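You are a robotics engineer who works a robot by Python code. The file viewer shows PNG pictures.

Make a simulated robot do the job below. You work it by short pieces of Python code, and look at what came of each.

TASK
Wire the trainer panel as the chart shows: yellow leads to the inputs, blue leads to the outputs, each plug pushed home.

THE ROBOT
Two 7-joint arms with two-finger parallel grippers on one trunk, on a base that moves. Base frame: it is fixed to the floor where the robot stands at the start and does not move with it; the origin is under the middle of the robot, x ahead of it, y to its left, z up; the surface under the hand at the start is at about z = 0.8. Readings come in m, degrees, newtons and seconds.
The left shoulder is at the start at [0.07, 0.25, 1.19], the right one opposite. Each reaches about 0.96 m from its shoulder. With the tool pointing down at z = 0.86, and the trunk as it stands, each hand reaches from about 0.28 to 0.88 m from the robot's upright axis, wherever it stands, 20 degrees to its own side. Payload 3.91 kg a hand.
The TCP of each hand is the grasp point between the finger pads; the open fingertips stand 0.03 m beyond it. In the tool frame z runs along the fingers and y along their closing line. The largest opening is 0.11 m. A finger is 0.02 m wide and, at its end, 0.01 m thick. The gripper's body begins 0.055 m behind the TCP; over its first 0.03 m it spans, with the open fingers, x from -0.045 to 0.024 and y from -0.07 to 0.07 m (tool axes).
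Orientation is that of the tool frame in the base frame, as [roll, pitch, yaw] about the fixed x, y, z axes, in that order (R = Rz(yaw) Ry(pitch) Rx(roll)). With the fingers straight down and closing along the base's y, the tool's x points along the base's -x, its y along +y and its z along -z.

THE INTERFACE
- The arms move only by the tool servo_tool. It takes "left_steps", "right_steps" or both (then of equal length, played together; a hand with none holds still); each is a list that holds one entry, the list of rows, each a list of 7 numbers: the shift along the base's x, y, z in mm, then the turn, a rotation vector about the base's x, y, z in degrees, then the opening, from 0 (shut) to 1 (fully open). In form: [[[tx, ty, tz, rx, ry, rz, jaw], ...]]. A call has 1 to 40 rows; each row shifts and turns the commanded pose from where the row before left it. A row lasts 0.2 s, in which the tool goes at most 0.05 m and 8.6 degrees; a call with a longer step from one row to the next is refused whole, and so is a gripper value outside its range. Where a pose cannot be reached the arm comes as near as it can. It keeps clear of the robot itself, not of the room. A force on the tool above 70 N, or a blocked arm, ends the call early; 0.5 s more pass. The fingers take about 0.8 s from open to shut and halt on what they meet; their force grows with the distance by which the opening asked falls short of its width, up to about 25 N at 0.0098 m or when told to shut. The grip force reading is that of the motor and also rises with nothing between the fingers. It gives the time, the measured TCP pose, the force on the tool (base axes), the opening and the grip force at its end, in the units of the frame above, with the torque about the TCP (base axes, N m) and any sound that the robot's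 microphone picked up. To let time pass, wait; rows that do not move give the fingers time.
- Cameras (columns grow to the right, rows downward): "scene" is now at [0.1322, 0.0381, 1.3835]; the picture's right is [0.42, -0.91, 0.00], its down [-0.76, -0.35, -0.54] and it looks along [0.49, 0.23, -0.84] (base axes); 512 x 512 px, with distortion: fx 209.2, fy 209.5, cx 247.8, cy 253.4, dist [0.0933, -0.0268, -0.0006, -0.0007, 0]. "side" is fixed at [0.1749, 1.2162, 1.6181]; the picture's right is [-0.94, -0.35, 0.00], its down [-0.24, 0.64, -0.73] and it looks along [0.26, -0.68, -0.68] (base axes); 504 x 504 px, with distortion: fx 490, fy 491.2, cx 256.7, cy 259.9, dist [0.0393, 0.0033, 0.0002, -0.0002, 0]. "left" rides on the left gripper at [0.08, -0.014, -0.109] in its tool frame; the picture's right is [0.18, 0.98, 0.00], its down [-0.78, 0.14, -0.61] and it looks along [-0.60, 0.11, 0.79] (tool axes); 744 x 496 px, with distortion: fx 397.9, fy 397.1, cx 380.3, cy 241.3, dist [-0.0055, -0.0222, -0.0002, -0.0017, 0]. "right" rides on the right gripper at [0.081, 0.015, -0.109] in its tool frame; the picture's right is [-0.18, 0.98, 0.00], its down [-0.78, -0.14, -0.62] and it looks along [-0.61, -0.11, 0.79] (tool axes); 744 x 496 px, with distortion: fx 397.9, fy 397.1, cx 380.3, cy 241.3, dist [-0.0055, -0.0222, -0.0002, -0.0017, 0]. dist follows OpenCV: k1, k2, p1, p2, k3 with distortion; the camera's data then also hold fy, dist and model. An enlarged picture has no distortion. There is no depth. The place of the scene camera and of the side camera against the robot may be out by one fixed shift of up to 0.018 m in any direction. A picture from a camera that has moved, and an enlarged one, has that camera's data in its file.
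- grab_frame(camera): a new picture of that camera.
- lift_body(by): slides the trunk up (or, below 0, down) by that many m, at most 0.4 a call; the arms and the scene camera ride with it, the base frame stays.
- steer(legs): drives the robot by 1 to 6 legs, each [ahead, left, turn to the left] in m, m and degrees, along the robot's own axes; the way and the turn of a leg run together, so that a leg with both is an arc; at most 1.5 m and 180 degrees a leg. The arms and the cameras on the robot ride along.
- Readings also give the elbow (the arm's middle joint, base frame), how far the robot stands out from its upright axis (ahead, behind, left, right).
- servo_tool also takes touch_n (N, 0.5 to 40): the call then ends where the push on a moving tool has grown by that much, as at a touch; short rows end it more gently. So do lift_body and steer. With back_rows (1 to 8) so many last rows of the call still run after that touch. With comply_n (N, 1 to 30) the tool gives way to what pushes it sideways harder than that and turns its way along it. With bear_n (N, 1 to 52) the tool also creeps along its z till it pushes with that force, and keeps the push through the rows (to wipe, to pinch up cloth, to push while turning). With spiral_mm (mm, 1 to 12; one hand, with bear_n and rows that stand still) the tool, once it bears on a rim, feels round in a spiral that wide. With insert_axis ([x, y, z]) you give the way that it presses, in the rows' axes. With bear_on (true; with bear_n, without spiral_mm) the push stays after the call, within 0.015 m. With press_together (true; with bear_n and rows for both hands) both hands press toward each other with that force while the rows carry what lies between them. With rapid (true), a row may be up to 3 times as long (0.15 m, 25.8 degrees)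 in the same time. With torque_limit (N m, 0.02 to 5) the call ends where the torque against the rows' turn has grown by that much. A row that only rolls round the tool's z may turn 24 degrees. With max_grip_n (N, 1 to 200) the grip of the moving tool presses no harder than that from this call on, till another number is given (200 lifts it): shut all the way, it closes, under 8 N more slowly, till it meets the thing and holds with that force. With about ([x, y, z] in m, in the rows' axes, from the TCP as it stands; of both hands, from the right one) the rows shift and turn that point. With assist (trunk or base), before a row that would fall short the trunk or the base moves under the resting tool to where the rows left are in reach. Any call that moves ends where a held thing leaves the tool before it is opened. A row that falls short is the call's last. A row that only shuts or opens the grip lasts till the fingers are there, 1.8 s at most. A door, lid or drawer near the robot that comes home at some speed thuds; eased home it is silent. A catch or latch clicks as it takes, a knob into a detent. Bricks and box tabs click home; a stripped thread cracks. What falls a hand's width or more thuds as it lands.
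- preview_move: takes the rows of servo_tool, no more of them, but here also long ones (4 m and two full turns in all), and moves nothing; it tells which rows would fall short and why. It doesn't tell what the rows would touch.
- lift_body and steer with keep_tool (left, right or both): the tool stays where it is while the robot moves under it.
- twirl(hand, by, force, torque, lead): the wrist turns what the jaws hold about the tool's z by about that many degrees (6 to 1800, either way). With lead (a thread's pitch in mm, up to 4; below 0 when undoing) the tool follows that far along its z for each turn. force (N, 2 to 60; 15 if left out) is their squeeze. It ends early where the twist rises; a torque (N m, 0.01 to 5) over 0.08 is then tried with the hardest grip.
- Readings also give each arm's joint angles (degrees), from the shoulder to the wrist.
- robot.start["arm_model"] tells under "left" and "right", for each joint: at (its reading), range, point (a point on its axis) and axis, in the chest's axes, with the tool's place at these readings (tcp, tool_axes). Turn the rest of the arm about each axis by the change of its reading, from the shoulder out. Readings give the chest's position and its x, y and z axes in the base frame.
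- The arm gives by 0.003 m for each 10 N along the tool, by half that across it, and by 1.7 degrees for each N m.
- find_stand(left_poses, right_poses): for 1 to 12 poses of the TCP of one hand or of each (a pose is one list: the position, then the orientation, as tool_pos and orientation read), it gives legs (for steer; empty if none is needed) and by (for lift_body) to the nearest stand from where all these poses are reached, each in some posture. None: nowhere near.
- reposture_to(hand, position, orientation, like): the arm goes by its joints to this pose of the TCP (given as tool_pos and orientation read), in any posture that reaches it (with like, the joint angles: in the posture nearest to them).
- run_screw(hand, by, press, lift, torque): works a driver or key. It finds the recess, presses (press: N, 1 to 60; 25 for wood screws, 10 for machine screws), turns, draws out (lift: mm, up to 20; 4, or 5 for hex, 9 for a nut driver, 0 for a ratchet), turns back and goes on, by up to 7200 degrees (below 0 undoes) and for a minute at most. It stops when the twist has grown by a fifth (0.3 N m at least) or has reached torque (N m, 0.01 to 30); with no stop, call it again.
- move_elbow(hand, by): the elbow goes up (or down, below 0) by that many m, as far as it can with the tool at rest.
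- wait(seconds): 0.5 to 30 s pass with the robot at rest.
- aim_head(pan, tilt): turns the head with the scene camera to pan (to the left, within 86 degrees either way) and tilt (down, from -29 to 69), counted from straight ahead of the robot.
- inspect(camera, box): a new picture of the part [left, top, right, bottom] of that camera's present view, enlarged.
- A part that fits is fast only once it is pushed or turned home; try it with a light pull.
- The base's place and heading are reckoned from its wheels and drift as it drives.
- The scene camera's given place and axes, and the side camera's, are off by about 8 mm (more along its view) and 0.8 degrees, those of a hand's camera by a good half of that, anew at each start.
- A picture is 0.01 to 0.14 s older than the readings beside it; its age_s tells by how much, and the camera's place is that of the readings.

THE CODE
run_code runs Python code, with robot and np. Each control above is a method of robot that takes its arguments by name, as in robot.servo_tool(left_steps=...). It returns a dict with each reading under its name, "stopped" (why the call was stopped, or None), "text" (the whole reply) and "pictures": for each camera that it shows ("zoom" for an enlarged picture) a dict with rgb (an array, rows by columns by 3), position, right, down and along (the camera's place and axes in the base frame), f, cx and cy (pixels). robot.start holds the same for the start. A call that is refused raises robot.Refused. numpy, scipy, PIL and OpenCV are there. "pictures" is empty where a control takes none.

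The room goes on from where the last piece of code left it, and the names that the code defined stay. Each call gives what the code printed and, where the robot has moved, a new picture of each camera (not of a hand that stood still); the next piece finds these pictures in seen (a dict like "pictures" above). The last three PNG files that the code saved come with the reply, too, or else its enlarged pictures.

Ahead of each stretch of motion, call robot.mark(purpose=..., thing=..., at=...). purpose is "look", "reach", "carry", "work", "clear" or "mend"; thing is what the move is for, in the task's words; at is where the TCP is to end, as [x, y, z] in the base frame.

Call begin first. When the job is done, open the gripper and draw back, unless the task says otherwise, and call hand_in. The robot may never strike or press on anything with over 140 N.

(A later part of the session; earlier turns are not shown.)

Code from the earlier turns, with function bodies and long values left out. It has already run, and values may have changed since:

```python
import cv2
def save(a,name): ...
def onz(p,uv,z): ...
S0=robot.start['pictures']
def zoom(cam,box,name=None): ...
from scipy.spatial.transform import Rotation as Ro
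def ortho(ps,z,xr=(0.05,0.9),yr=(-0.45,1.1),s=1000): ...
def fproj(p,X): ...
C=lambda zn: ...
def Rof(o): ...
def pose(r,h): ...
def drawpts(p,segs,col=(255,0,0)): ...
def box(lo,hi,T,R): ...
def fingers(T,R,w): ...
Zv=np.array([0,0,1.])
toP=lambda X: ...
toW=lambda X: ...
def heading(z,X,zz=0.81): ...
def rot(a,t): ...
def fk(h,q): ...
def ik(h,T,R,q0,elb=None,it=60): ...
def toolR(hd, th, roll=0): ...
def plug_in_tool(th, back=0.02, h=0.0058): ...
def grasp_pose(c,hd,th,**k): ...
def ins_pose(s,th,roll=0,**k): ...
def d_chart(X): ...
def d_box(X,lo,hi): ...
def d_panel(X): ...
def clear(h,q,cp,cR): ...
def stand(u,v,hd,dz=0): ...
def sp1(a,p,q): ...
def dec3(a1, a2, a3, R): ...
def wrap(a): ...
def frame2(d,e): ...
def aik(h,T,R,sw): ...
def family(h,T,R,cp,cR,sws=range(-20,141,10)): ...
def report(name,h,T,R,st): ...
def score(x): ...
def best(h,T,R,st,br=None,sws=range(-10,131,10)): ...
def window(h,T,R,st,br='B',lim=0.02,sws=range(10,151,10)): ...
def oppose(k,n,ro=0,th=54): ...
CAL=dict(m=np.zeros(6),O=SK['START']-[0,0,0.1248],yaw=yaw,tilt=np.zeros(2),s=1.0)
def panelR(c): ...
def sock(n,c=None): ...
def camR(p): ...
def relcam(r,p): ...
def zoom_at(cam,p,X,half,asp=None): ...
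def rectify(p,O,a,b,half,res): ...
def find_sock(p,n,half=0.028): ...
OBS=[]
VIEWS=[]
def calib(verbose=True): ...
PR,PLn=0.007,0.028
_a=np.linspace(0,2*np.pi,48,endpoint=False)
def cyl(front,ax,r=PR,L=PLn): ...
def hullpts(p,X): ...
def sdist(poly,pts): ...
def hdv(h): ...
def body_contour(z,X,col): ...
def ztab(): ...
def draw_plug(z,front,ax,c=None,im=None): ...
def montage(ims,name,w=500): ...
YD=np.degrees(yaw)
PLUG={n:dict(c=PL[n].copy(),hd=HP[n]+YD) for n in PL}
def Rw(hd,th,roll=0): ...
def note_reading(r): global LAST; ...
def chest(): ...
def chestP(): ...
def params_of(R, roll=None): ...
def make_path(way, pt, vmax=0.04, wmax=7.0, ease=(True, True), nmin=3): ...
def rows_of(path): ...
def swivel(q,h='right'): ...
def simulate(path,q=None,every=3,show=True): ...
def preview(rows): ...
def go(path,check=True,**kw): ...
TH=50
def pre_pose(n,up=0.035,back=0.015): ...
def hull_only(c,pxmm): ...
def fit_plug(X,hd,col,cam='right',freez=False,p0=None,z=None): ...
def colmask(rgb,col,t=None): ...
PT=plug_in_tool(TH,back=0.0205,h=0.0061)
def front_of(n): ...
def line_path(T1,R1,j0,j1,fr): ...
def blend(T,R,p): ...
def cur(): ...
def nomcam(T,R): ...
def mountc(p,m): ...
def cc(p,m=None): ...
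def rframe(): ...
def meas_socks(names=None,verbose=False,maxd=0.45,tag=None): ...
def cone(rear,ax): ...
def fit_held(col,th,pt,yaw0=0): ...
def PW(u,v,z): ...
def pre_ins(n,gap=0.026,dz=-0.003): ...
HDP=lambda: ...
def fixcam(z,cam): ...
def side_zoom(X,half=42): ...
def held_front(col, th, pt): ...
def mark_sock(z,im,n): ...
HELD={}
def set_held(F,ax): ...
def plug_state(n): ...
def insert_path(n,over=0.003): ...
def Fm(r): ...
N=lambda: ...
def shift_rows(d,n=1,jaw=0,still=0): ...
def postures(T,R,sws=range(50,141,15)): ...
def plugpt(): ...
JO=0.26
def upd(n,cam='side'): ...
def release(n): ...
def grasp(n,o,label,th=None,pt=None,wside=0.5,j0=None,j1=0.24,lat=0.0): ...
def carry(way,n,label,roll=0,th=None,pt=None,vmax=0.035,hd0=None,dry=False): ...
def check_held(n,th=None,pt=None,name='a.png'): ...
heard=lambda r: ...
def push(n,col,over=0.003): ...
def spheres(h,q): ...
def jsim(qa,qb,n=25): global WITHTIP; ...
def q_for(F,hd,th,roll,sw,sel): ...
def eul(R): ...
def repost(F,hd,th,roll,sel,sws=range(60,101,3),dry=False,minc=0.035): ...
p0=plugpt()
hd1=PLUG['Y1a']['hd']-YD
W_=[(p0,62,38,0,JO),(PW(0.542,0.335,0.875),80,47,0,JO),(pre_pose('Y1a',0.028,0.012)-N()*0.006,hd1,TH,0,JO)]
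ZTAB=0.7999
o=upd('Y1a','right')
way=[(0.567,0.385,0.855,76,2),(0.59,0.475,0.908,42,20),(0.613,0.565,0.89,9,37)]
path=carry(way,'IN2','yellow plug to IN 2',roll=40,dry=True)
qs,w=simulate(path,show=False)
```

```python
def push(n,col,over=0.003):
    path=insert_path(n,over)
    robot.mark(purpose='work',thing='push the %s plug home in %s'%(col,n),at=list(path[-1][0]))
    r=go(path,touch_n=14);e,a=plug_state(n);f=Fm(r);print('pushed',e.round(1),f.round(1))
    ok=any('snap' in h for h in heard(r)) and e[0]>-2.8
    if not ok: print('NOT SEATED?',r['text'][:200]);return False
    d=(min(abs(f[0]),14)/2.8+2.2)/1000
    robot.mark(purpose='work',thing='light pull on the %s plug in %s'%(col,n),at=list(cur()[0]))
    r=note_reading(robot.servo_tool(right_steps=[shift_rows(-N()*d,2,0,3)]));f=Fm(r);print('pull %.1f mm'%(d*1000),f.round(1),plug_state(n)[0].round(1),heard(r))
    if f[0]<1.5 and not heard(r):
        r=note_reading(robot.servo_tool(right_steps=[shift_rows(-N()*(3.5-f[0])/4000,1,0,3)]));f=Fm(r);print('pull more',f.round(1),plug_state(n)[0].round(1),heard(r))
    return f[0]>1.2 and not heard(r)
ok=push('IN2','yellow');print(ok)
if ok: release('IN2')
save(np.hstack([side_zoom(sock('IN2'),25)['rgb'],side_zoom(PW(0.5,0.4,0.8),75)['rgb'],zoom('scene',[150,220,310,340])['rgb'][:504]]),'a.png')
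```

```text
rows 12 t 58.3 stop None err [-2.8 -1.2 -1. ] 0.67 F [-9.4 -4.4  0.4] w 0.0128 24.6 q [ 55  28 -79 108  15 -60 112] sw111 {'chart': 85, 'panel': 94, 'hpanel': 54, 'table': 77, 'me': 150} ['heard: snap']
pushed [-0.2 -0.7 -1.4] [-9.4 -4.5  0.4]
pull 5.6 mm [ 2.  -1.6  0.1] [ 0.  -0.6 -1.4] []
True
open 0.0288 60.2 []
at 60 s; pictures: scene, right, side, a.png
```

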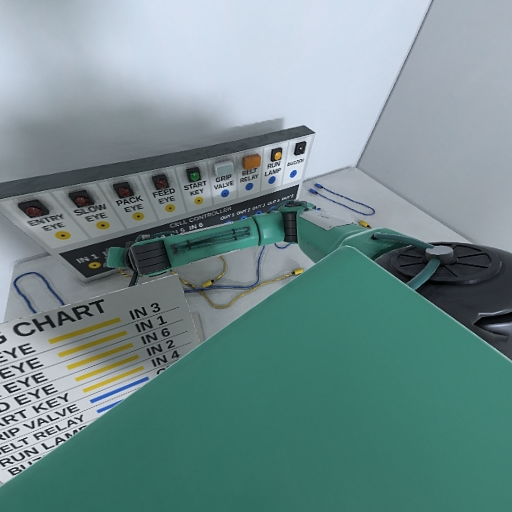

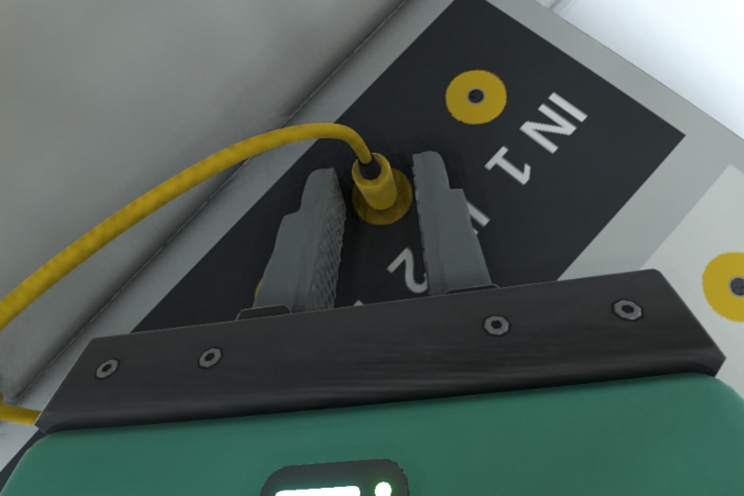

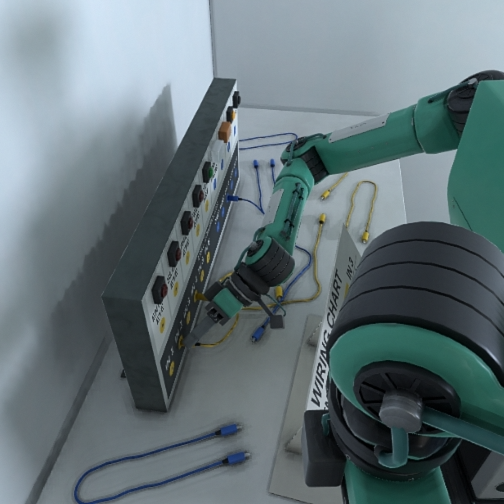

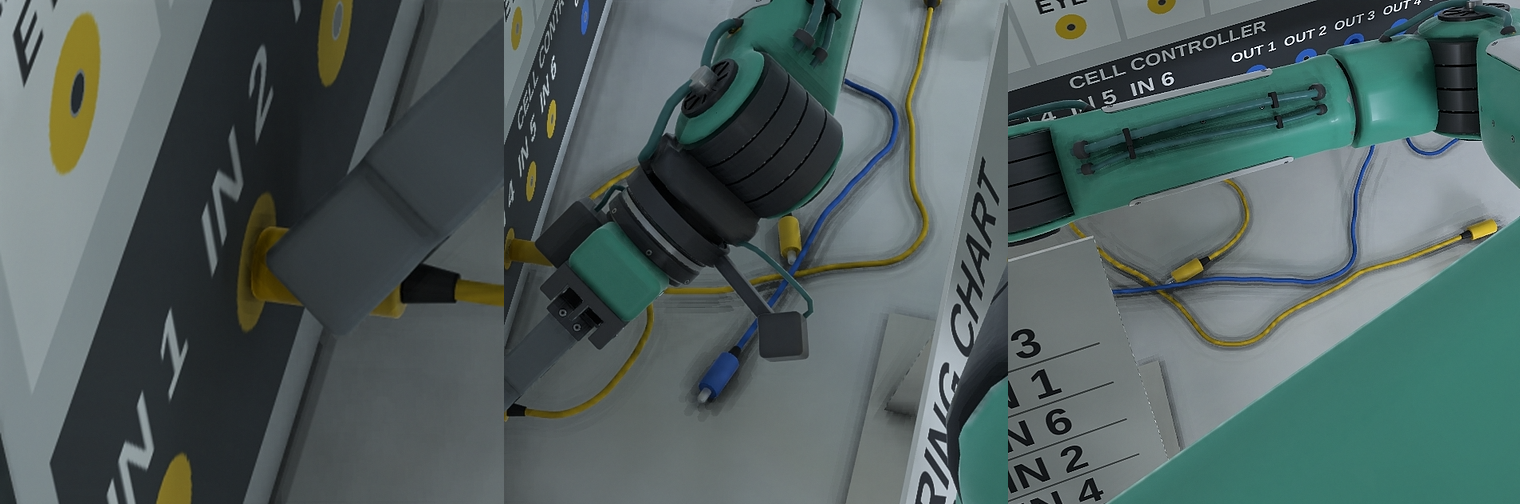

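```python
def locate(n,uvb,uvp,cam='side',p=None):
    p=p or fixcam(S0['side'],'side');X=onz(p,[uvb,uvp],ZTAB+PR);d=X[1]-X[0]
    PLUG[n]=dict(c=X[0],hd=np.degrees(np.arctan2(d[1],d[0])))
zs=side_zoom(PW(0.5,0.4,0.8),75);locate('Y1b',(790-504,238),(792-504,262),p=zs)
o=upd('Y1b');PLUG['Y1b']=dict(c=o['c'],hd=o['hd']);save(o['im'],'b.png')
hd1=PLUG['Y1b']['hd']-YD;p0=plugpt()
W_=[(p0,0,TH,40,JO),(p0-N()*0.012+Rw(0,0,40)@[-0.022,0,0]+Zv*0.018,7,50,36,JO),(PW(0.58,0.49,0.935),45,50,18,JO),(PW(0.51,0.405,0.90),88,50,2,0.24),(pre_pose('Y1b',0.03,0.012),hd1,TH,0,0.22)]
path=make_path(W_,PT);qs,w=simulate(path);print(w);assert w['err']<3 and w['panel']>20 and w['chart']>40
robot.mark(purpose='reach',thing='second plug of the yellow lead for FEED EYE - IN 2',at=list(path[-1][0]))
r=go(path)
o=upd('Y1b','right');save(np.hstack([o['im'],side_zoom(PW(0.53,0.45,0.8),65)['rgb'][:500]]),'a.png')
```

```text
Y1b side [0.4813 0.3886 0.8069] 101.3 med 0.16 moved [ 0.5 -0.8  0. ] 1.5
0 [0.614 0.578 0.878] [ 55  28 -79 108  14 -60 112] sw110 e0.000 {'chart': 87, 'panel': 93, 'hpanel': 52, 'table': 76, 'me': 150}
3 [0.597 0.547 0.926] [ 64  35 -82 115  30 -57  98] sw103 e0.000 {'chart': 77, 'panel': 81, 'hpanel': 47, 'table': 131, 'me': 173}
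6 [0.577 0.496 0.951] [ 73  45 -87 120  49 -49  72] sw94 e0.000 {'chart': 87, 'panel': 73, 'hpanel': 43, 'table': 166, 'me': 198}
9 [0.556 0.449 0.957] [ 80  53 -94 123  67 -42  40] sw88 e0.000 {'chart': 116, 'panel': 69, 'hpanel': 45, 'table': 171, 'me': 214}
12 [0.533 0.405 0.946] [ 83  60 -98 124  83 -40   5] sw85 e0.000 {'chart': 125, 'panel': 68, 'hpanel': 51, 'table': 159, 'me': 225}
15 [0.507 0.37  0.918] [ 80  65 -99 123  98 -41 -31] sw83 e0.000 {'chart': 153, 'panel': 66, 'hpanel': 69, 'table': 130, 'me': 232}
18 [0.487 0.359 0.86 ] [  74   64 -101  119  102  -41  -51] sw81 e0.000 {'chart': 182, 'panel': 71, 'hpanel': 90, 'table': 72, 'me': 230}
{'chart': 76, 'panel': 66, 'hpanel': 41, 'table': 72, 'me': 150, 'err': 0}
rows 18 t 64.4 stop None err [-0.6 -0.7  0.9] 0.41 F [-0.1  0.1 -0.5] w 0.0247 0.1 q [  72   64 -100  120  102  -41  -51] sw81 {'chart': 181, 'panel': 74, 'hpanel': 94, 'table': 73, 'me': 231} []
Y1b right [0.4814 0.3889 0.8069] 98.9 med 0.29 moved [0.1 0.2 0. ] -2.4
at 64 s; pictures: scene, right, side, b.png, a.png
```

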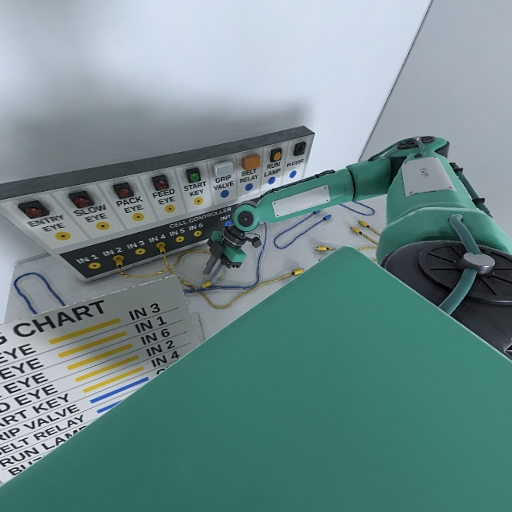

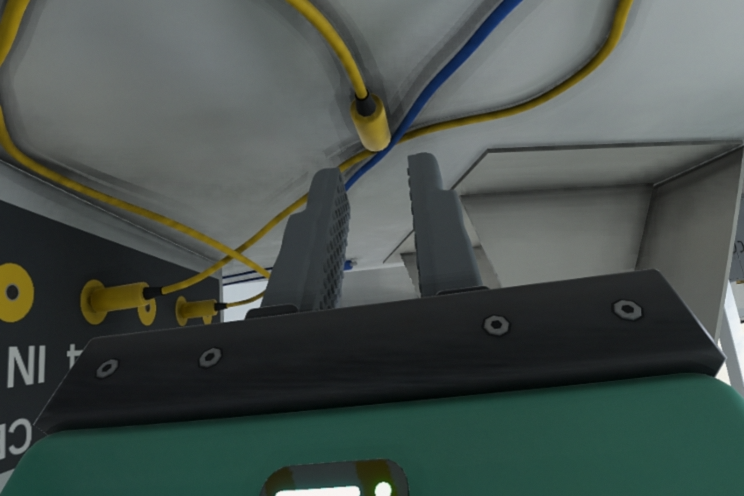

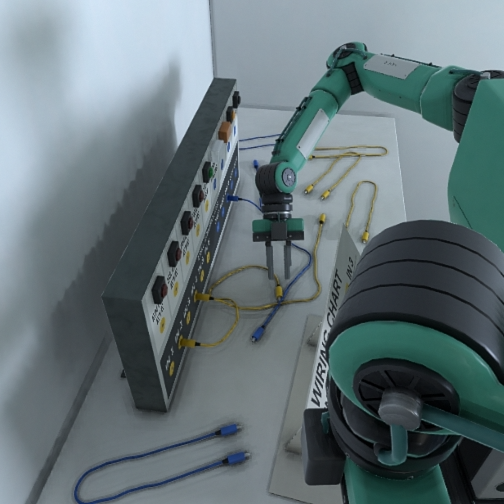

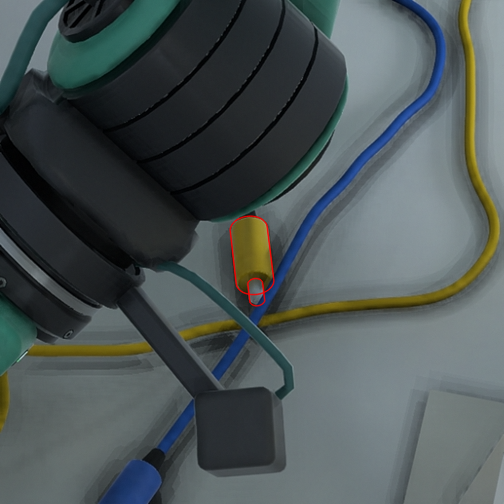

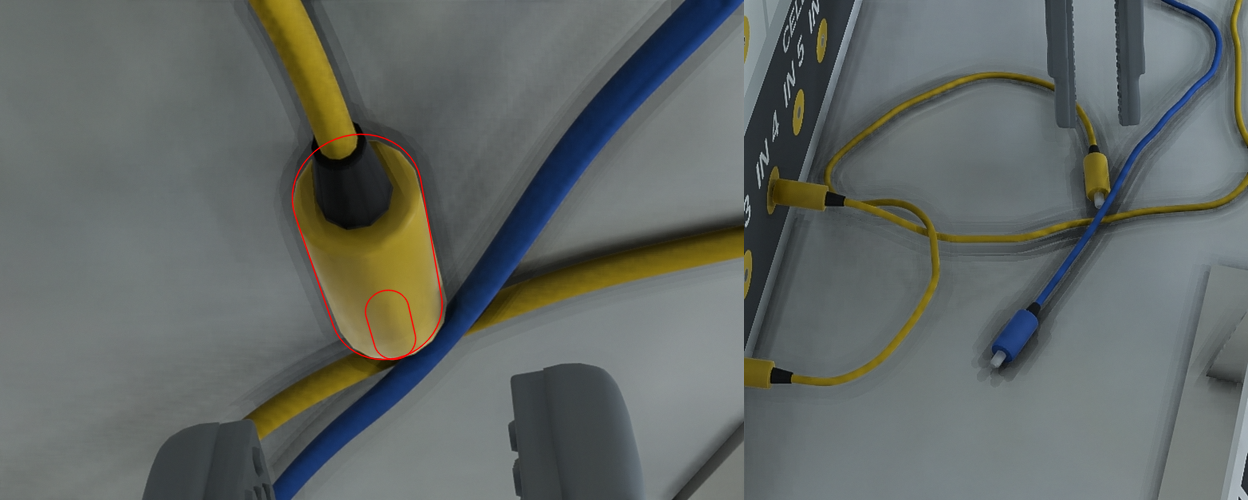

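```python
def topview(X,hd,cams=('right','side'),half=0.05,z=None,res=0.0002):
    ax=hdv(hd);rt=np.cross(ax,Zv);O=np.r_[X[:2],ZTAB+0.003 if z is None else z];ims=[]
    for cam in cams:
        if cam=='right': p=cc(rframe());p=cc(zoom_at('right',p,O,min(240,half*1.1*400/np.linalg.norm(O-p['position']))))
        else: p=side_zoom(O,max(25,half*1.3*490/np.linalg.norm(O-S0['side']['position'])))
        im,g=rectify(p,O,rt,-ax,half,res);ims.append(np.ascontiguousarray(im))
    def rect(im,x0,x1,y0,y1,c): cv2.rectangle(im,(int((half+x0)/res),int((half-y1)/res)),(int((half+x1)/res),int((half-y0)/res)),c,1)
    for im in ims:
        rect(im,-.007,.007,-.014,.014,(255,0,0))
        for s in(1,-1): rect(im,s*.011,s*.021,-.0065-.004,-.0065+.005,(0,255,0))
    return np.hstack(ims)
save(topview(o['c'],o['hd']+1.2),'a.png')
```

```text
at 64 s; pictures: a.png
```

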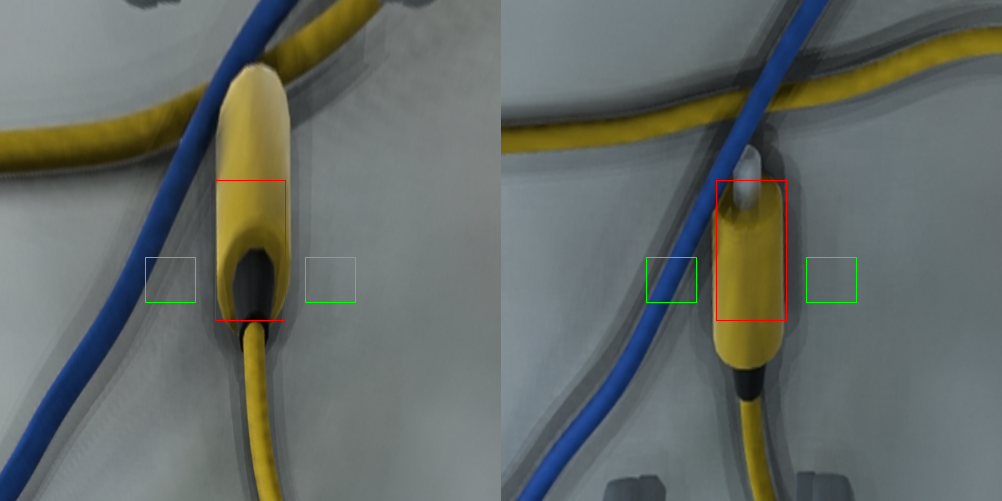

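```python
def grasp_low(n,o,label,j0,j1=0.18,back=0.013,close=True):
    ax=hdv(o['hd']);d=PLUG[n]['c']-o['c'];da=d@ax
    c=o['c']+ax*(da*0.5 if abs(da)<0.004 else 0);PLUG[n]=dict(c=c,hd=o['hd'])
    R1=Rw(o['hd']-YD,TH);T1=front_of(n)-R1@PT;T0,R0=cur()
    path=[(T0,R0,j0),(T0*0.7+0.3*(T1-ax*back),R1,j1)]+[(T1-ax*b+Zv*u,R1,j1) for b,u in((back,0.010),(back*0.85,0.002),(back*0.5,0),(back*0.15,0),(0,0))]
    if close: path.append((T1,R1,0.0))
    robot.mark(purpose='reach',thing=label,at=list(T1))
    r=go(path);T,R=cur();print('in tool',(R.T@(front_of(n)-T)-PT)*1000)
    u,sc,z,F,a=held_front(n[0].lower(),TH,PT);print('front up %.2f score %.0f'%(u*1000,sc))
    HELD.update(ref=z['rgb'],u=u);s=side_zoom(F,25)
    save(np.hstack([z['rgb'],draw_plug(s,F,a)[:500]]),'a.png');return r
o['hd']+=1.2
r=grasp_low('Y1b',o,'second plug of the yellow lead for FEED EYE - IN 2',0.22)
```

```text
rows 7 t 66.4 stop None err [-0.1  0.7  0.2] 0.14 F [0.6 0.4 0.4] w 0.0126 25.1 q [  70   61 -101  118   97  -38  -48] sw81 {'chart': 183, 'panel': 88, 'hpanel': 96, 'table': 43, 'me': 226} []
in tool [ 0.5588  0.1565 -0.3508]
front up 1.60 score 208
at 66 s; pictures: scene, right, side, a.png
```

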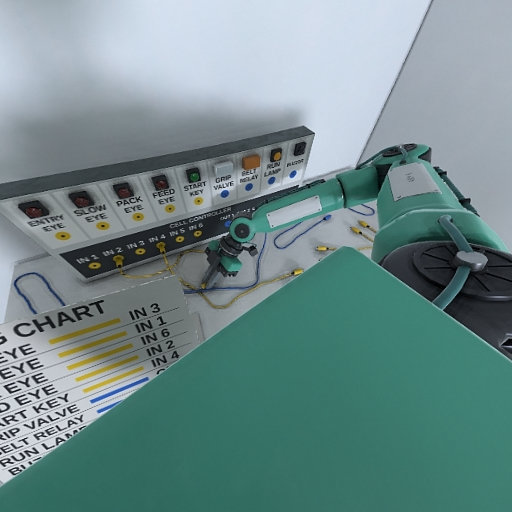

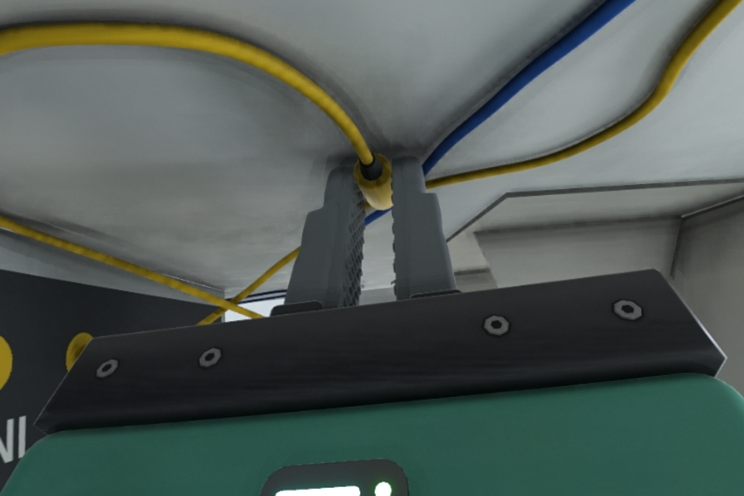

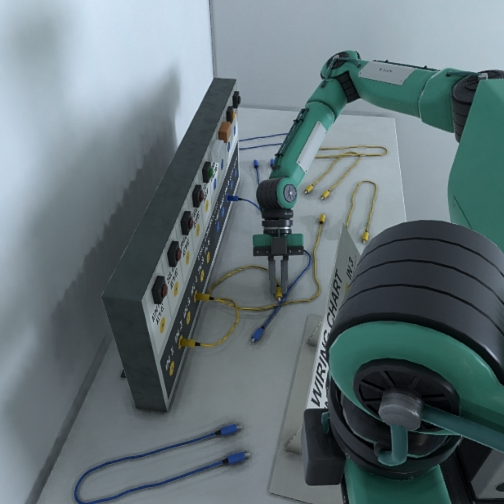

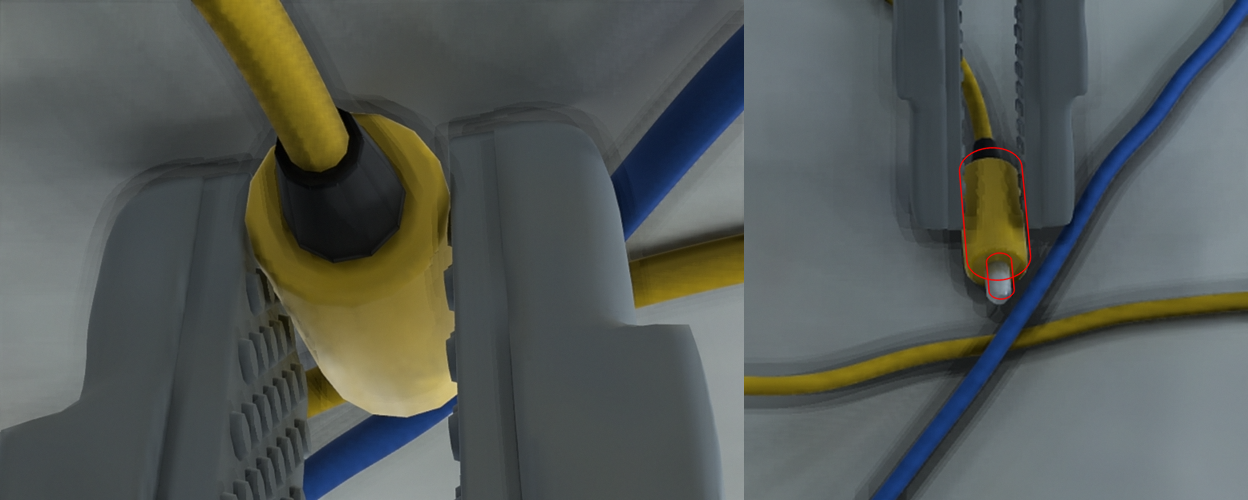

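```python
way=[(0.49,0.40,0.855,94),(0.555,0.408,0.94,48,4),(0.606,0.41,0.978,9,10)]
carry(way,'FEED','yellow plug to FEED EYE',roll=10)
check_held('FEED')
```

```text
{'chart': 58, 'panel': 77, 'hpanel': 54, 'table': 42, 'me': 201, 'err': 0} 19
rows 18 t 70.5 stop None err [-0.6 -0.6 -0.2] 0.25 F [-0.8  0.6 -0.2] w 0.0125 24.8 q [ 80  46 -85 129  42 -86  96] sw95 {'chart': 57, 'panel': 111, 'hpanel': 57, 'table': 219, 'me': 202} []
sockets [('IN6', [-1.0, 0.4]), ('OUT1', [-0.9, 0.5]), ('PACK', [-1.5, 0.3]), ('START', [-0.8, 0.5]), ('GRIP', [-0.7, 0.6])]
mount [1.9 2.  2.8] [-0.26 -0.34  0.07] O(P) [0.6474 0.3279 0.8601] sd [0.4 0.4 0.5] yaw 11.8 tilt [0.08 0.05] s 0.9993 rms 0.44
last view err [-0.46  0.6  -0.21] [0.03 0.   0.04]
front up 1.45 (at grasp 1.60) score 181
plug (array([-26.6073,  -0.1987,  -1.8842]), array([ 1.    , -0.0022,  0.0014]))
at 71 s; pictures: scene, right, side, a.png
```

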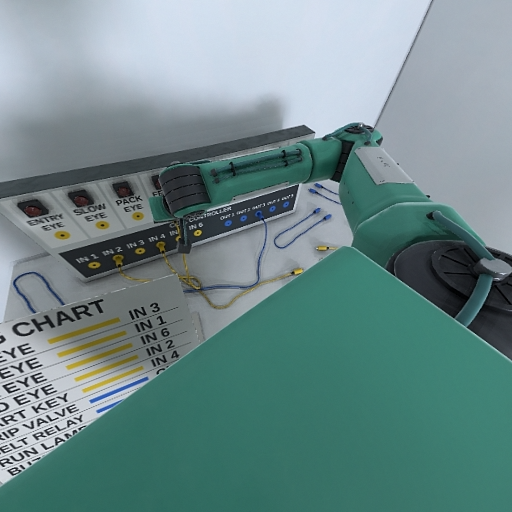

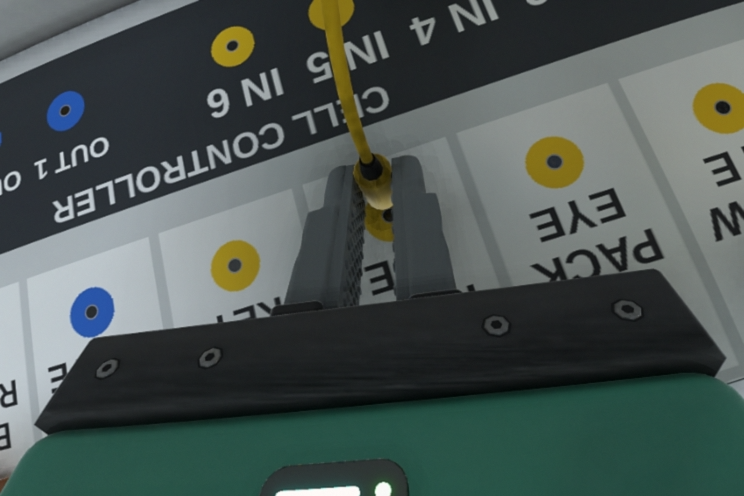

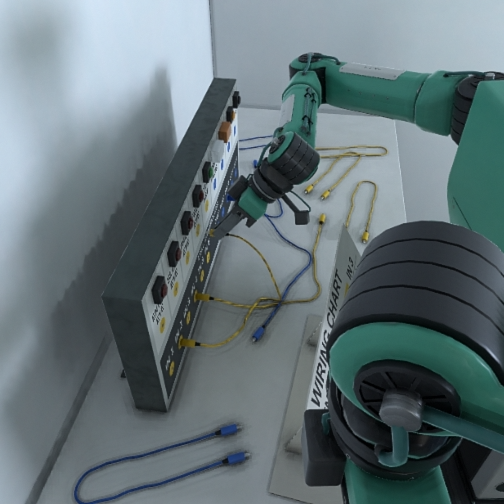

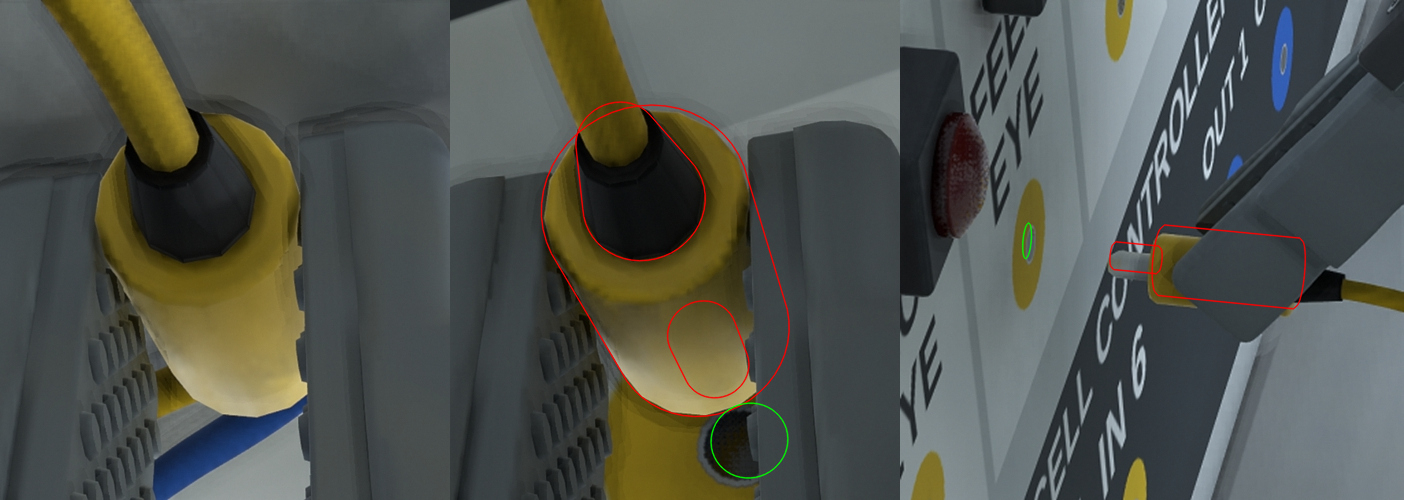

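```python
LOC=np.zeros(3)
def local_off():
    k=len(VIEWS)-1;T,R=cur();l=[]
    for o in OBS:
        if o['view']!=k: continue
        q=mountc(o['p'],CAL['m']);v=camR(q)@o['v'];X=sock(o['n']);P_=q['position']+v*((X-q['position'])@N())/(v@N());l.append(((P_-X)@panelR(CAL),1/o['d']**4))
    return np.average([a for a,b in l],axis=0,weights=[b for a,b in l])
def insert_path(n,over=0.003):
    T,R=cur();Rp=panelR(CAL);a=R@HELD['ax'];rv=np.cross(a,Rp[:,0]);R1=Ro.from_rotvec(rv).as_matrix()@R;S=sock(n)+Rp@LOC
    e=(T+R@HELD['pt']-S)@Rp;path=[(T,R,0)];g1=-0.0125
    k=max(3,int(np.ceil(np.linalg.norm(e-[g1,0,0])/0.005)))
    for i in range(1,k+1):
        s=i/k;sl=min(1,s*k/(k-1) if k>3 else s*1.15);X=np.array([e[0]+(g1-e[0])*s,e[1]*(1-sl),e[2]*(1-sl)]);Ri=Ro.from_rotvec(rv*sl).as_matrix()@R
        path.append((S+Rp@X-Ri@HELD['pt'],Ri,0))
    m=int(np.ceil((over-g1)/0.002))
    for x in np.linspace(g1,over,m+1)[1:]: path.append((S+Rp@[x,0,0]-R1@HELD['pt'],R1,0))
    return path
def check_held(n,th=None,pt=None,name='a.png'):
    global LOC
    th=TH if th is None else th;pt=PT if pt is None else pt
    new=meas_socks(tag='pre'+n);LOC=np.zeros(3)
    if new: calib(False);LOC=local_off();print('local',(LOC*1000).round(2))
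    u,sc,z,F,ax=held_front('x',th,pt);print('front up %.2f (at grasp %.2f) score %.0f'%(u*1000,HELD['u']*1000,sc))
    set_held(F,ax);print('plug',plug_state(n))
    a=draw_plug(z,F,ax);cv2.polylines(a,[(hullpts(z,cone(F-ax*PLn,ax))*16).astype(np.int32)],True,(255,0,0),1,cv2.LINE_AA,4)
    Rp=panelR(CAL);c=sock(n)+Rp@LOC+0.0035*(np.outer(np.cos(_a),Rp[:,1])+np.outer(np.sin(_a),Rp[:,2]));cv2.polylines(a,[(fproj(z,c)*16).astype(np.int32)],True,(0,255,0),1,cv2.LINE_AA,4)
    s=side_zoom(F,25);b=mark_sock(s,draw_plug(s,F,ax),n)
    save(np.hstack([HELD['ref'][:,150:600],a[:,150:600],b[:500]]),name)
LOC=local_off();print(LOC*1000)
T,R=cur();set_held(T+R@HELD['pt']+N()*0.001-Zv*0.0003,R@HELD['ax'])
ok=push('FEED','yellow');print(ok)
if ok: release('FEED')
os_=[upd(n) for n in('B3a','B3b')]
save(np.hstack([side_zoom(sock('FEED'),25)['rgb'],side_zoom(PW(0.53,0.0,0.8),50)['rgb'],os_[0]['im']]),'a.png')
```

```text
[-0.     -0.8669  0.3376]
rows 11 t 73.1 stop None err [-3.5  0.1 -0.1] 0.26 F [-9.1 -1.3  0.4] w 0.0125 25.1 q [ 80  46 -84 124  44 -83  93] sw95 {'chart': 79, 'panel': 102, 'hpanel': 33, 'table': 223, 'me': 201} ['heard: snap']
pushed [-0.5 -0.1  0. ] [-9.1 -1.3  0.4]
pull 5.4 mm [3.6 0.8 1.4] [-0.4 -0.2  0.1] []
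True
open 0.0282 76.4 []
B3a side [ 0.6764 -0.0905  0.8069] -6.0 med 0.66 moved [63.6 43.5  0. ] 70.0
B3b side [0.5236 0.0114 0.8069] -83.4 med 2.03 moved [-40.2 158.4   0. ] -1.4
at 76 s; pictures: scene, right, side, a.png
```

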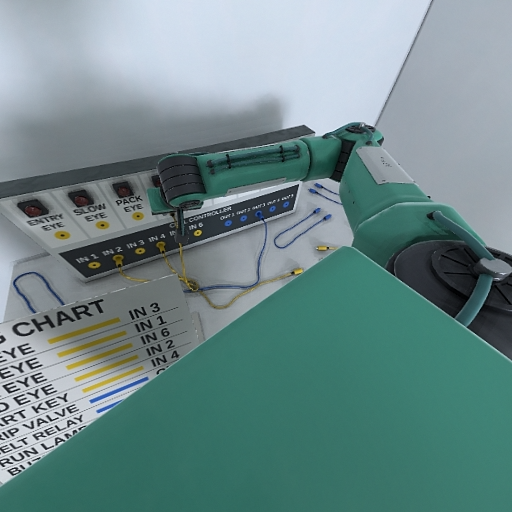

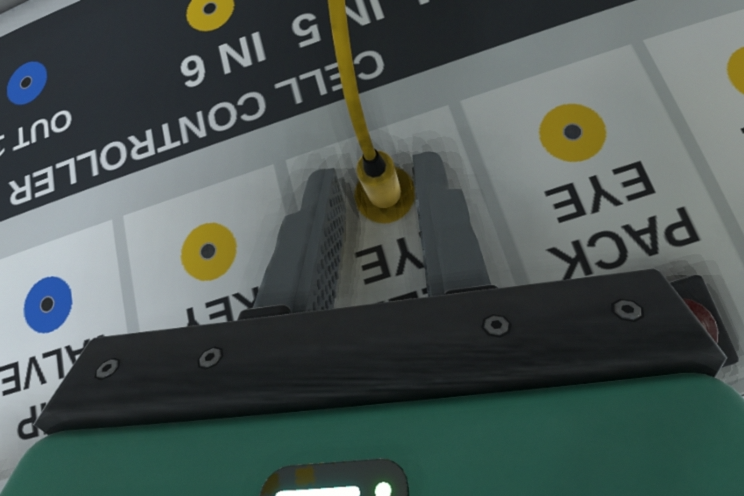

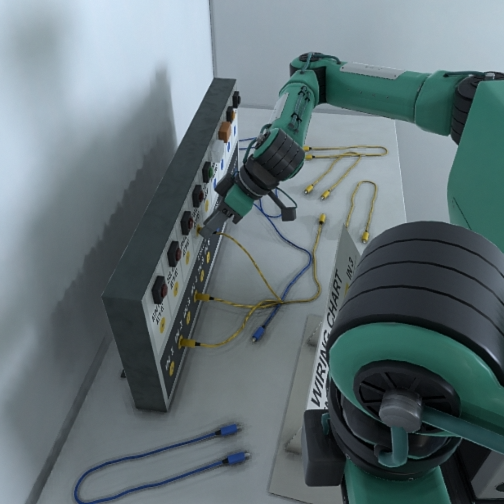

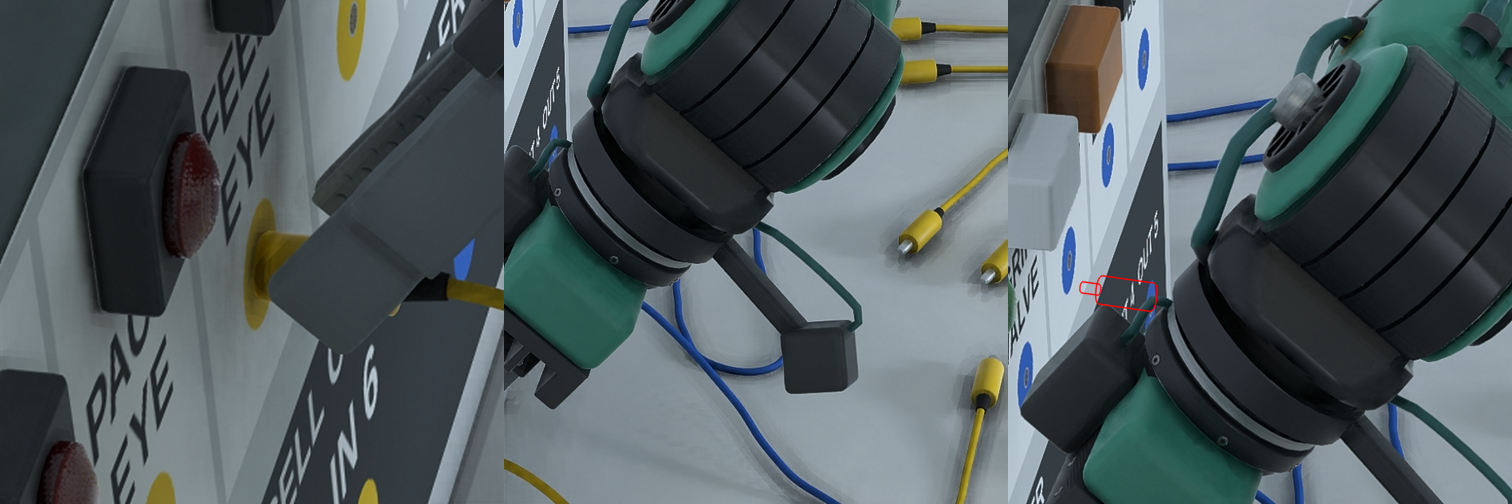

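```python
def body_clear(T,R):
    g=np.array([[x,y,z] for x in(-.024,.024) for y in(-.0566,.0566) for z in np.linspace(-.112,-.055,20)]+[[x,y,z] for x in np.linspace(-.024,.024,12) for y in(-.0566,.0566) for z in(-.112,-.055)])@R.T+T
    X=(g-CAL['O'])@panelR(CAL);return d_box(X,(0,-0.38,-0.06),(0.06,0.38,0.24)).min()
p0=plugpt();hd1=PLUG['B3a']['hd']-YD+9;print(hd1,toP(PLUG['B3a']['c']))
pre=pre_pose('B3a',0.035,0.012)-N()*0.014
W_=[(p0,0,TH,10,JO),(p0-N()*0.016+Rw(0,0,10)@[-0.026,0,0],0,50,9,JO),(PW(0.60,0.30,1.02),-8,50,4,JO),(PW(0.585,0.0,0.96),-45,50,0,JO),(pre,hd1,TH,0,JO)]
path=make_path(W_,PT,vmax=0.045);qs,w=simulate(path);print(w,min(body_clear(T,R) for T,R,_ in path));assert w['err']<3 and w['panel']>20 and w['chart']>35 and w['hpanel']>10
robot.mark(purpose='reach',thing='first plug of the blue lead for RUN LAMP - OUT 5',at=list(path[-1][0]))
r=go(path)
o=upd('B3a','right');o2=upd('B3b','right');save(np.hstack([o['im'],side_zoom(PW(0.53,0.45,0.85),80)['rgb'][:500]]),'a.png')
R1=Rw(o['hd']-YD+9,TH);print(body_clear(o['c']+hdv(o['hd']+9)*0.014-R1@PT-R1[:,1]*0.003,R1))
```

```text
-67.0 [ 0.6127 -0.134   0.8069]
0 [0.614 0.405 1.007] [ 79  46 -84 124  44 -83  92] sw95 e0.000 {'chart': 81, 'panel': 99, 'hpanel': 30, 'table': 222, 'me': 201}
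3 [0.579 0.346 1.042] [ 83  54 -82 133  49 -91  93] sw94 e0.000 {'chart': 77, 'panel': 145, 'hpanel': 68, 'table': 255, 'me': 215}
6 [0.556 0.217 1.037] [ 83  71 -83 138  49 -93  93] sw92 e0.000 {'chart': 154, 'panel': 162, 'hpanel': 80, 'table': 249, 'me': 227}
9 [0.557 0.089 1.007] [ 79  85 -85 134  45 -90  95] sw88 e0.000 {'chart': 247, 'panel': 133, 'hpanel': 63, 'table': 219, 'me': 255}
12 [ 0.569 -0.028  0.951] [ 74  90 -89 121  42 -84 102] sw82 e0.000 {'chart': 333, 'panel': 83, 'hpanel': 39, 'table': 163, 'me': 256}
15 [ 0.585 -0.1    0.873] [ 69  86 -94 106  40 -77 111] sw74 e0.000 {'chart': 328, 'panel': 45, 'hpanel': 26, 'table': 84, 'me': 255}
16 [ 0.587 -0.106  0.865] [ 69  86 -94 105  40 -76 112] sw74 e0.000 {'chart': 327, 'panel': 43, 'hpanel': 23, 'table': 77, 'me': 255}
{'chart': 66, 'panel': 43, 'hpanel': 23, 'table': 77, 'me': 201, 'err': 0} 0.019439239734296853
rows 16 t 80.8 stop None err [-1.1  0.1 -1.5] 0.29 F [-1.2 -0.3  0.3] w 0.0282 0.0 q [ 61  86 -86 105  40 -77 112] sw74 {'chart': 330, 'panel': 47, 'hpanel': 27, 'table': 76, 'me': 255} []
B3a right [ 0.6114 -0.1322  0.8069] -75.2 med 0.05 moved [-1.3  1.8  0. ] 0.8
B3b right [ 0.5621 -0.145   0.8069] -81.9 med 0.06 moved [-1.6  1.9  0. ] 0.1
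0.010928919057049718
at 81 s; pictures: scene, right, side, a.png
```

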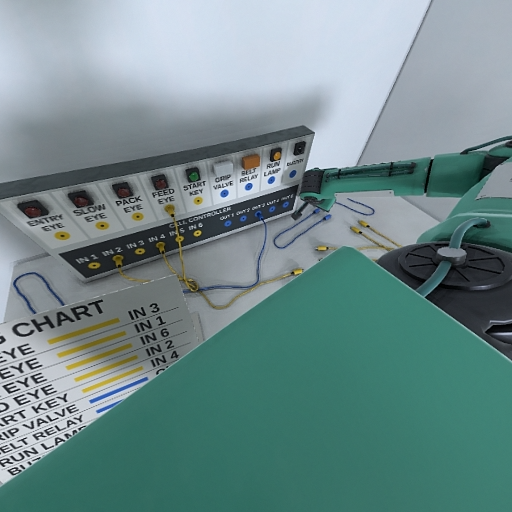

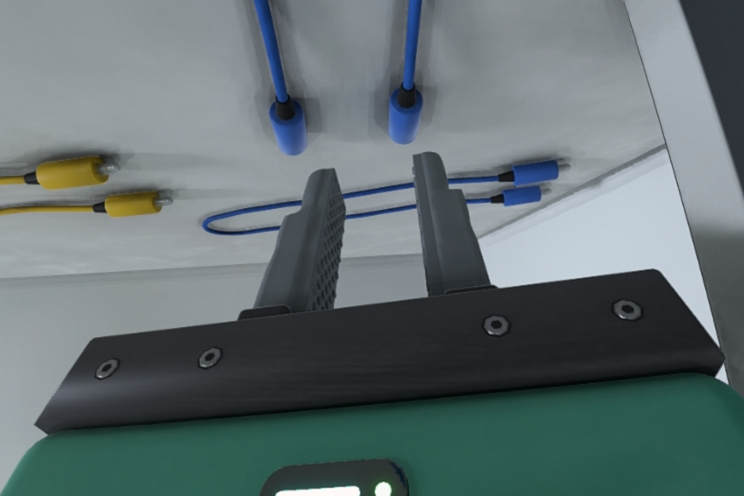

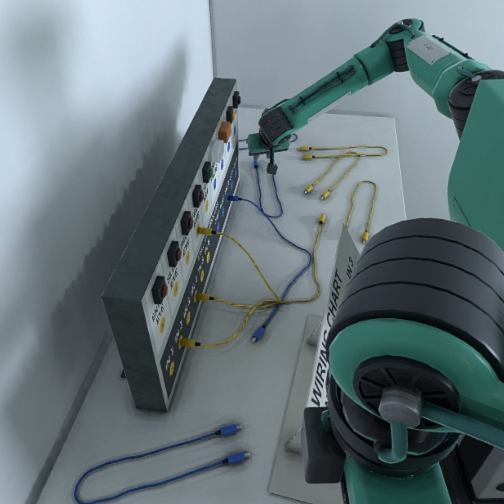

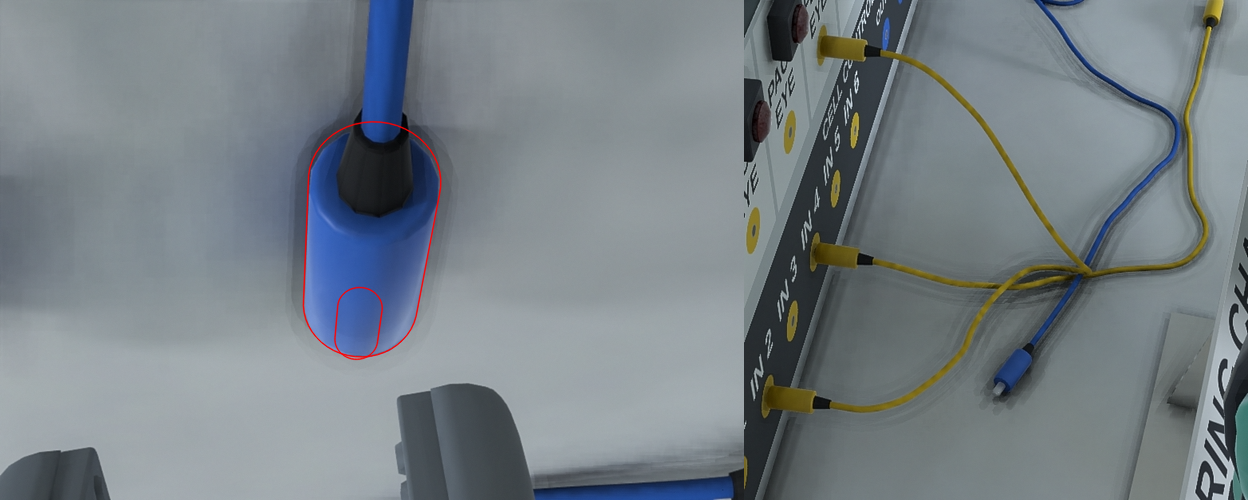

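```python
PLUG['B3b']=dict(c=o2['c'],hd=o2['hd'])
o['hd']+=9
grasp('B3a',o,'first plug of the blue lead for RUN LAMP - OUT 5',j1=0.25,lat=-0.003)
way=[(0.607,-0.142,0.845,-60),(0.60,-0.085,0.885,-28),(0.61,-0.01,0.868,-4)]
path=carry(way,'OUT5','blue plug to OUT 5',dry=True,vmax=0.03);bc=min(body_clear(T,R) for T,R,_ in path);print(bc)
if bc>0.007:
    carry(way,'OUT5','blue plug to OUT 5',vmax=0.03)
    check_held('OUT5')
```

```text
rows 6 t 83.0 stop None err [-1.7 -0.1  1.6] 0.29 F [-1.  -0.2  2.3] w 0.0125 24.9 q [ 58  83 -87 100  38 -72 112] sw72 {'chart': 326, 'panel': 51, 'hpanel': 14, 'table': 44, 'me': 254} []
in tool [0.4819 4.2374 1.9006]
front up -1.30 score 53
0 [ 0.6   -0.118  0.832] [ 58  82 -87  99  38 -72 112] sw72 e0.000 {'chart': 325, 'panel': 49, 'hpanel': 11, 'table': 43, 'me': 253}
3 [ 0.586 -0.11   0.879] [ 60  90 -86 108  38 -69 103] sw73 e0.000 {'chart': 335, 'panel': 62, 'hpanel': 36, 'table': 90, 'me': 256}
6 [ 0.574 -0.084  0.905] [ 61  96 -85 115  37 -57  89] sw72 e0.000 {'chart': 344, 'panel': 103, 'hpanel': 68, 'table': 116, 'me': 256}
9 [ 0.572 -0.045  0.904] [ 59  99 -86 118  38 -45  74] sw71 e0.000 {'chart': 347, 'panel': 122, 'hpanel': 81, 'table': 116, 'me': 256}
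12 [0.585 0.    0.884] [ 57  96 -86 117  40 -36  62] sw70 e0.000 {'chart': 343, 'panel': 115, 'hpanel': 82, 'table': 95, 'me': 257}
13 [0.589 0.003 0.88 ] [ 57  95 -86 116  40 -35  61] sw70 e0.000 {'chart': 342, 'panel': 112, 'hpanel': 78, 'table': 91, 'me': 257}
{'chart': 325, 'panel': 47, 'hpanel': 11, 'table': 43, 'me': 253, 'err': 0} 14
0.012505206863130515
{'chart': 325, 'panel': 47, 'hpanel': 11, 'table': 43, 'me': 253, 'err': 0} 14
rows 13 t 86.1 stop None err [ 0.3 -0.1 -1.7] 0.18 F [ 0.6 -0.7  0.1] w 0.0124 24.8 q [ 54  95 -83 116  39 -34  62] sw69 {'chart': 343, 'panel': 114, 'hpanel': 81, 'table': 91, 'me': 257} []
sockets [('OUT4', [0.5, -0.0])]
local [ 0.    0.27 -0.03]
front up -1.45 (at grasp -1.30) score 63
plug (array([-25.6989,  -0.3677,  -6.1535]), array([1.    , 0.0032, 0.0012]))
at 86 s; pictures: scene, right, side, a.png
```

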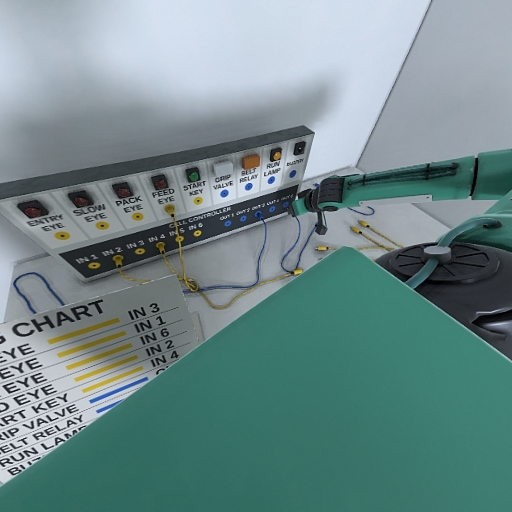

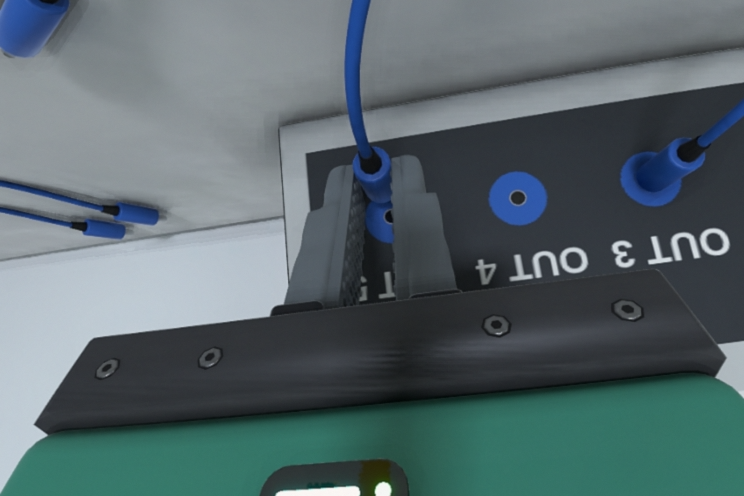

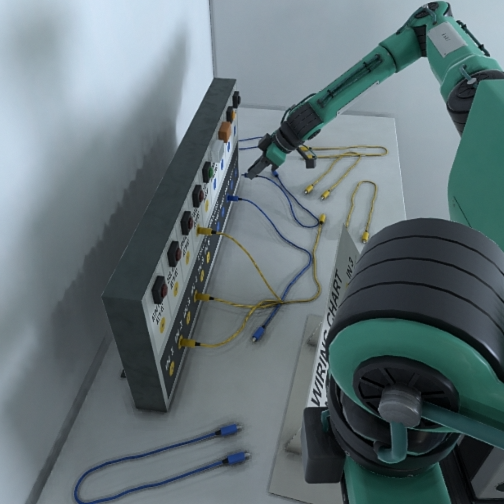

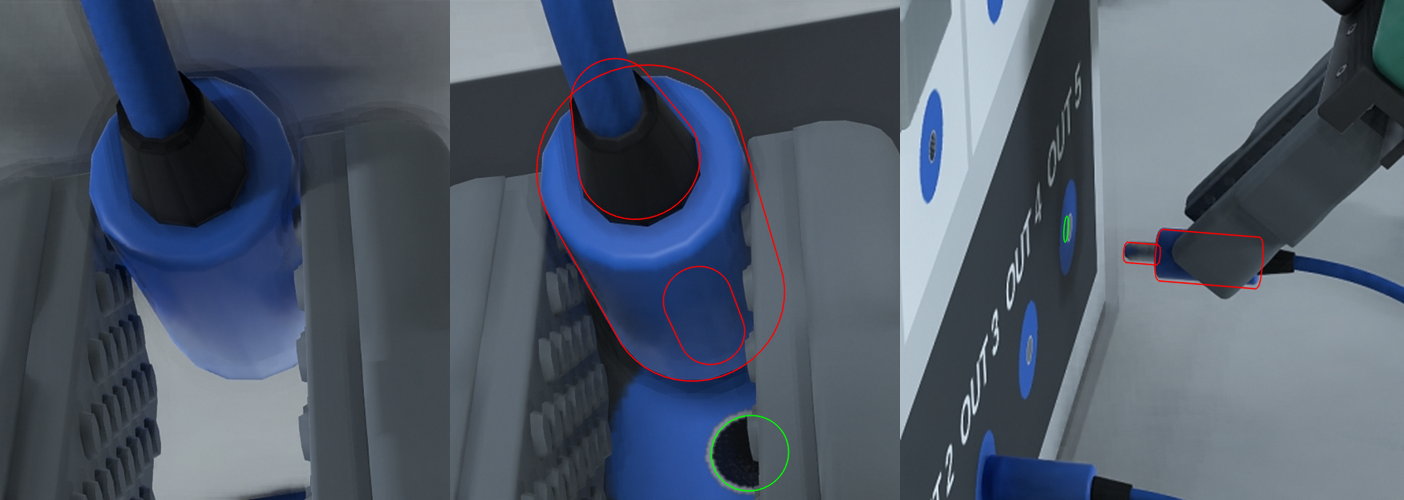

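```python
ok=push('OUT5','blue');print(ok)
if ok: release('OUT5')
zs=side_zoom(PW(0.52,-0.02,0.8),50)
save(np.hstack([side_zoom(sock('OUT5'),25)['rgb'],zs['rgb'],zoom('scene',[270,185,370,285])['rgb'][:504]]),'a.png')
```

```text
rows 11 t 88.5 stop None err [-2.9 -1.   0.1] 0.64 F [-11.2   0.4   0.7] w 0.0124 25.0 q [ 55  92 -81 113  45 -36  57] sw72 {'chart': 340, 'panel': 87, 'hpanel': 55, 'table': 98, 'me': 257} ['heard: snap']
pushed [-0.3 -0.3 -0.3] [-11.2   0.4   0.7]
pull 6.2 mm [ 1.1 -1.4 -2.1] [-0.3 -0.   0.2] []
pull more [ 3.1 -0.6 -2.1] [-0.4 -0.2 -0. ] []
True
open 0.0284 91.7 []
at 92 s; pictures: scene, right, side, a.png
```

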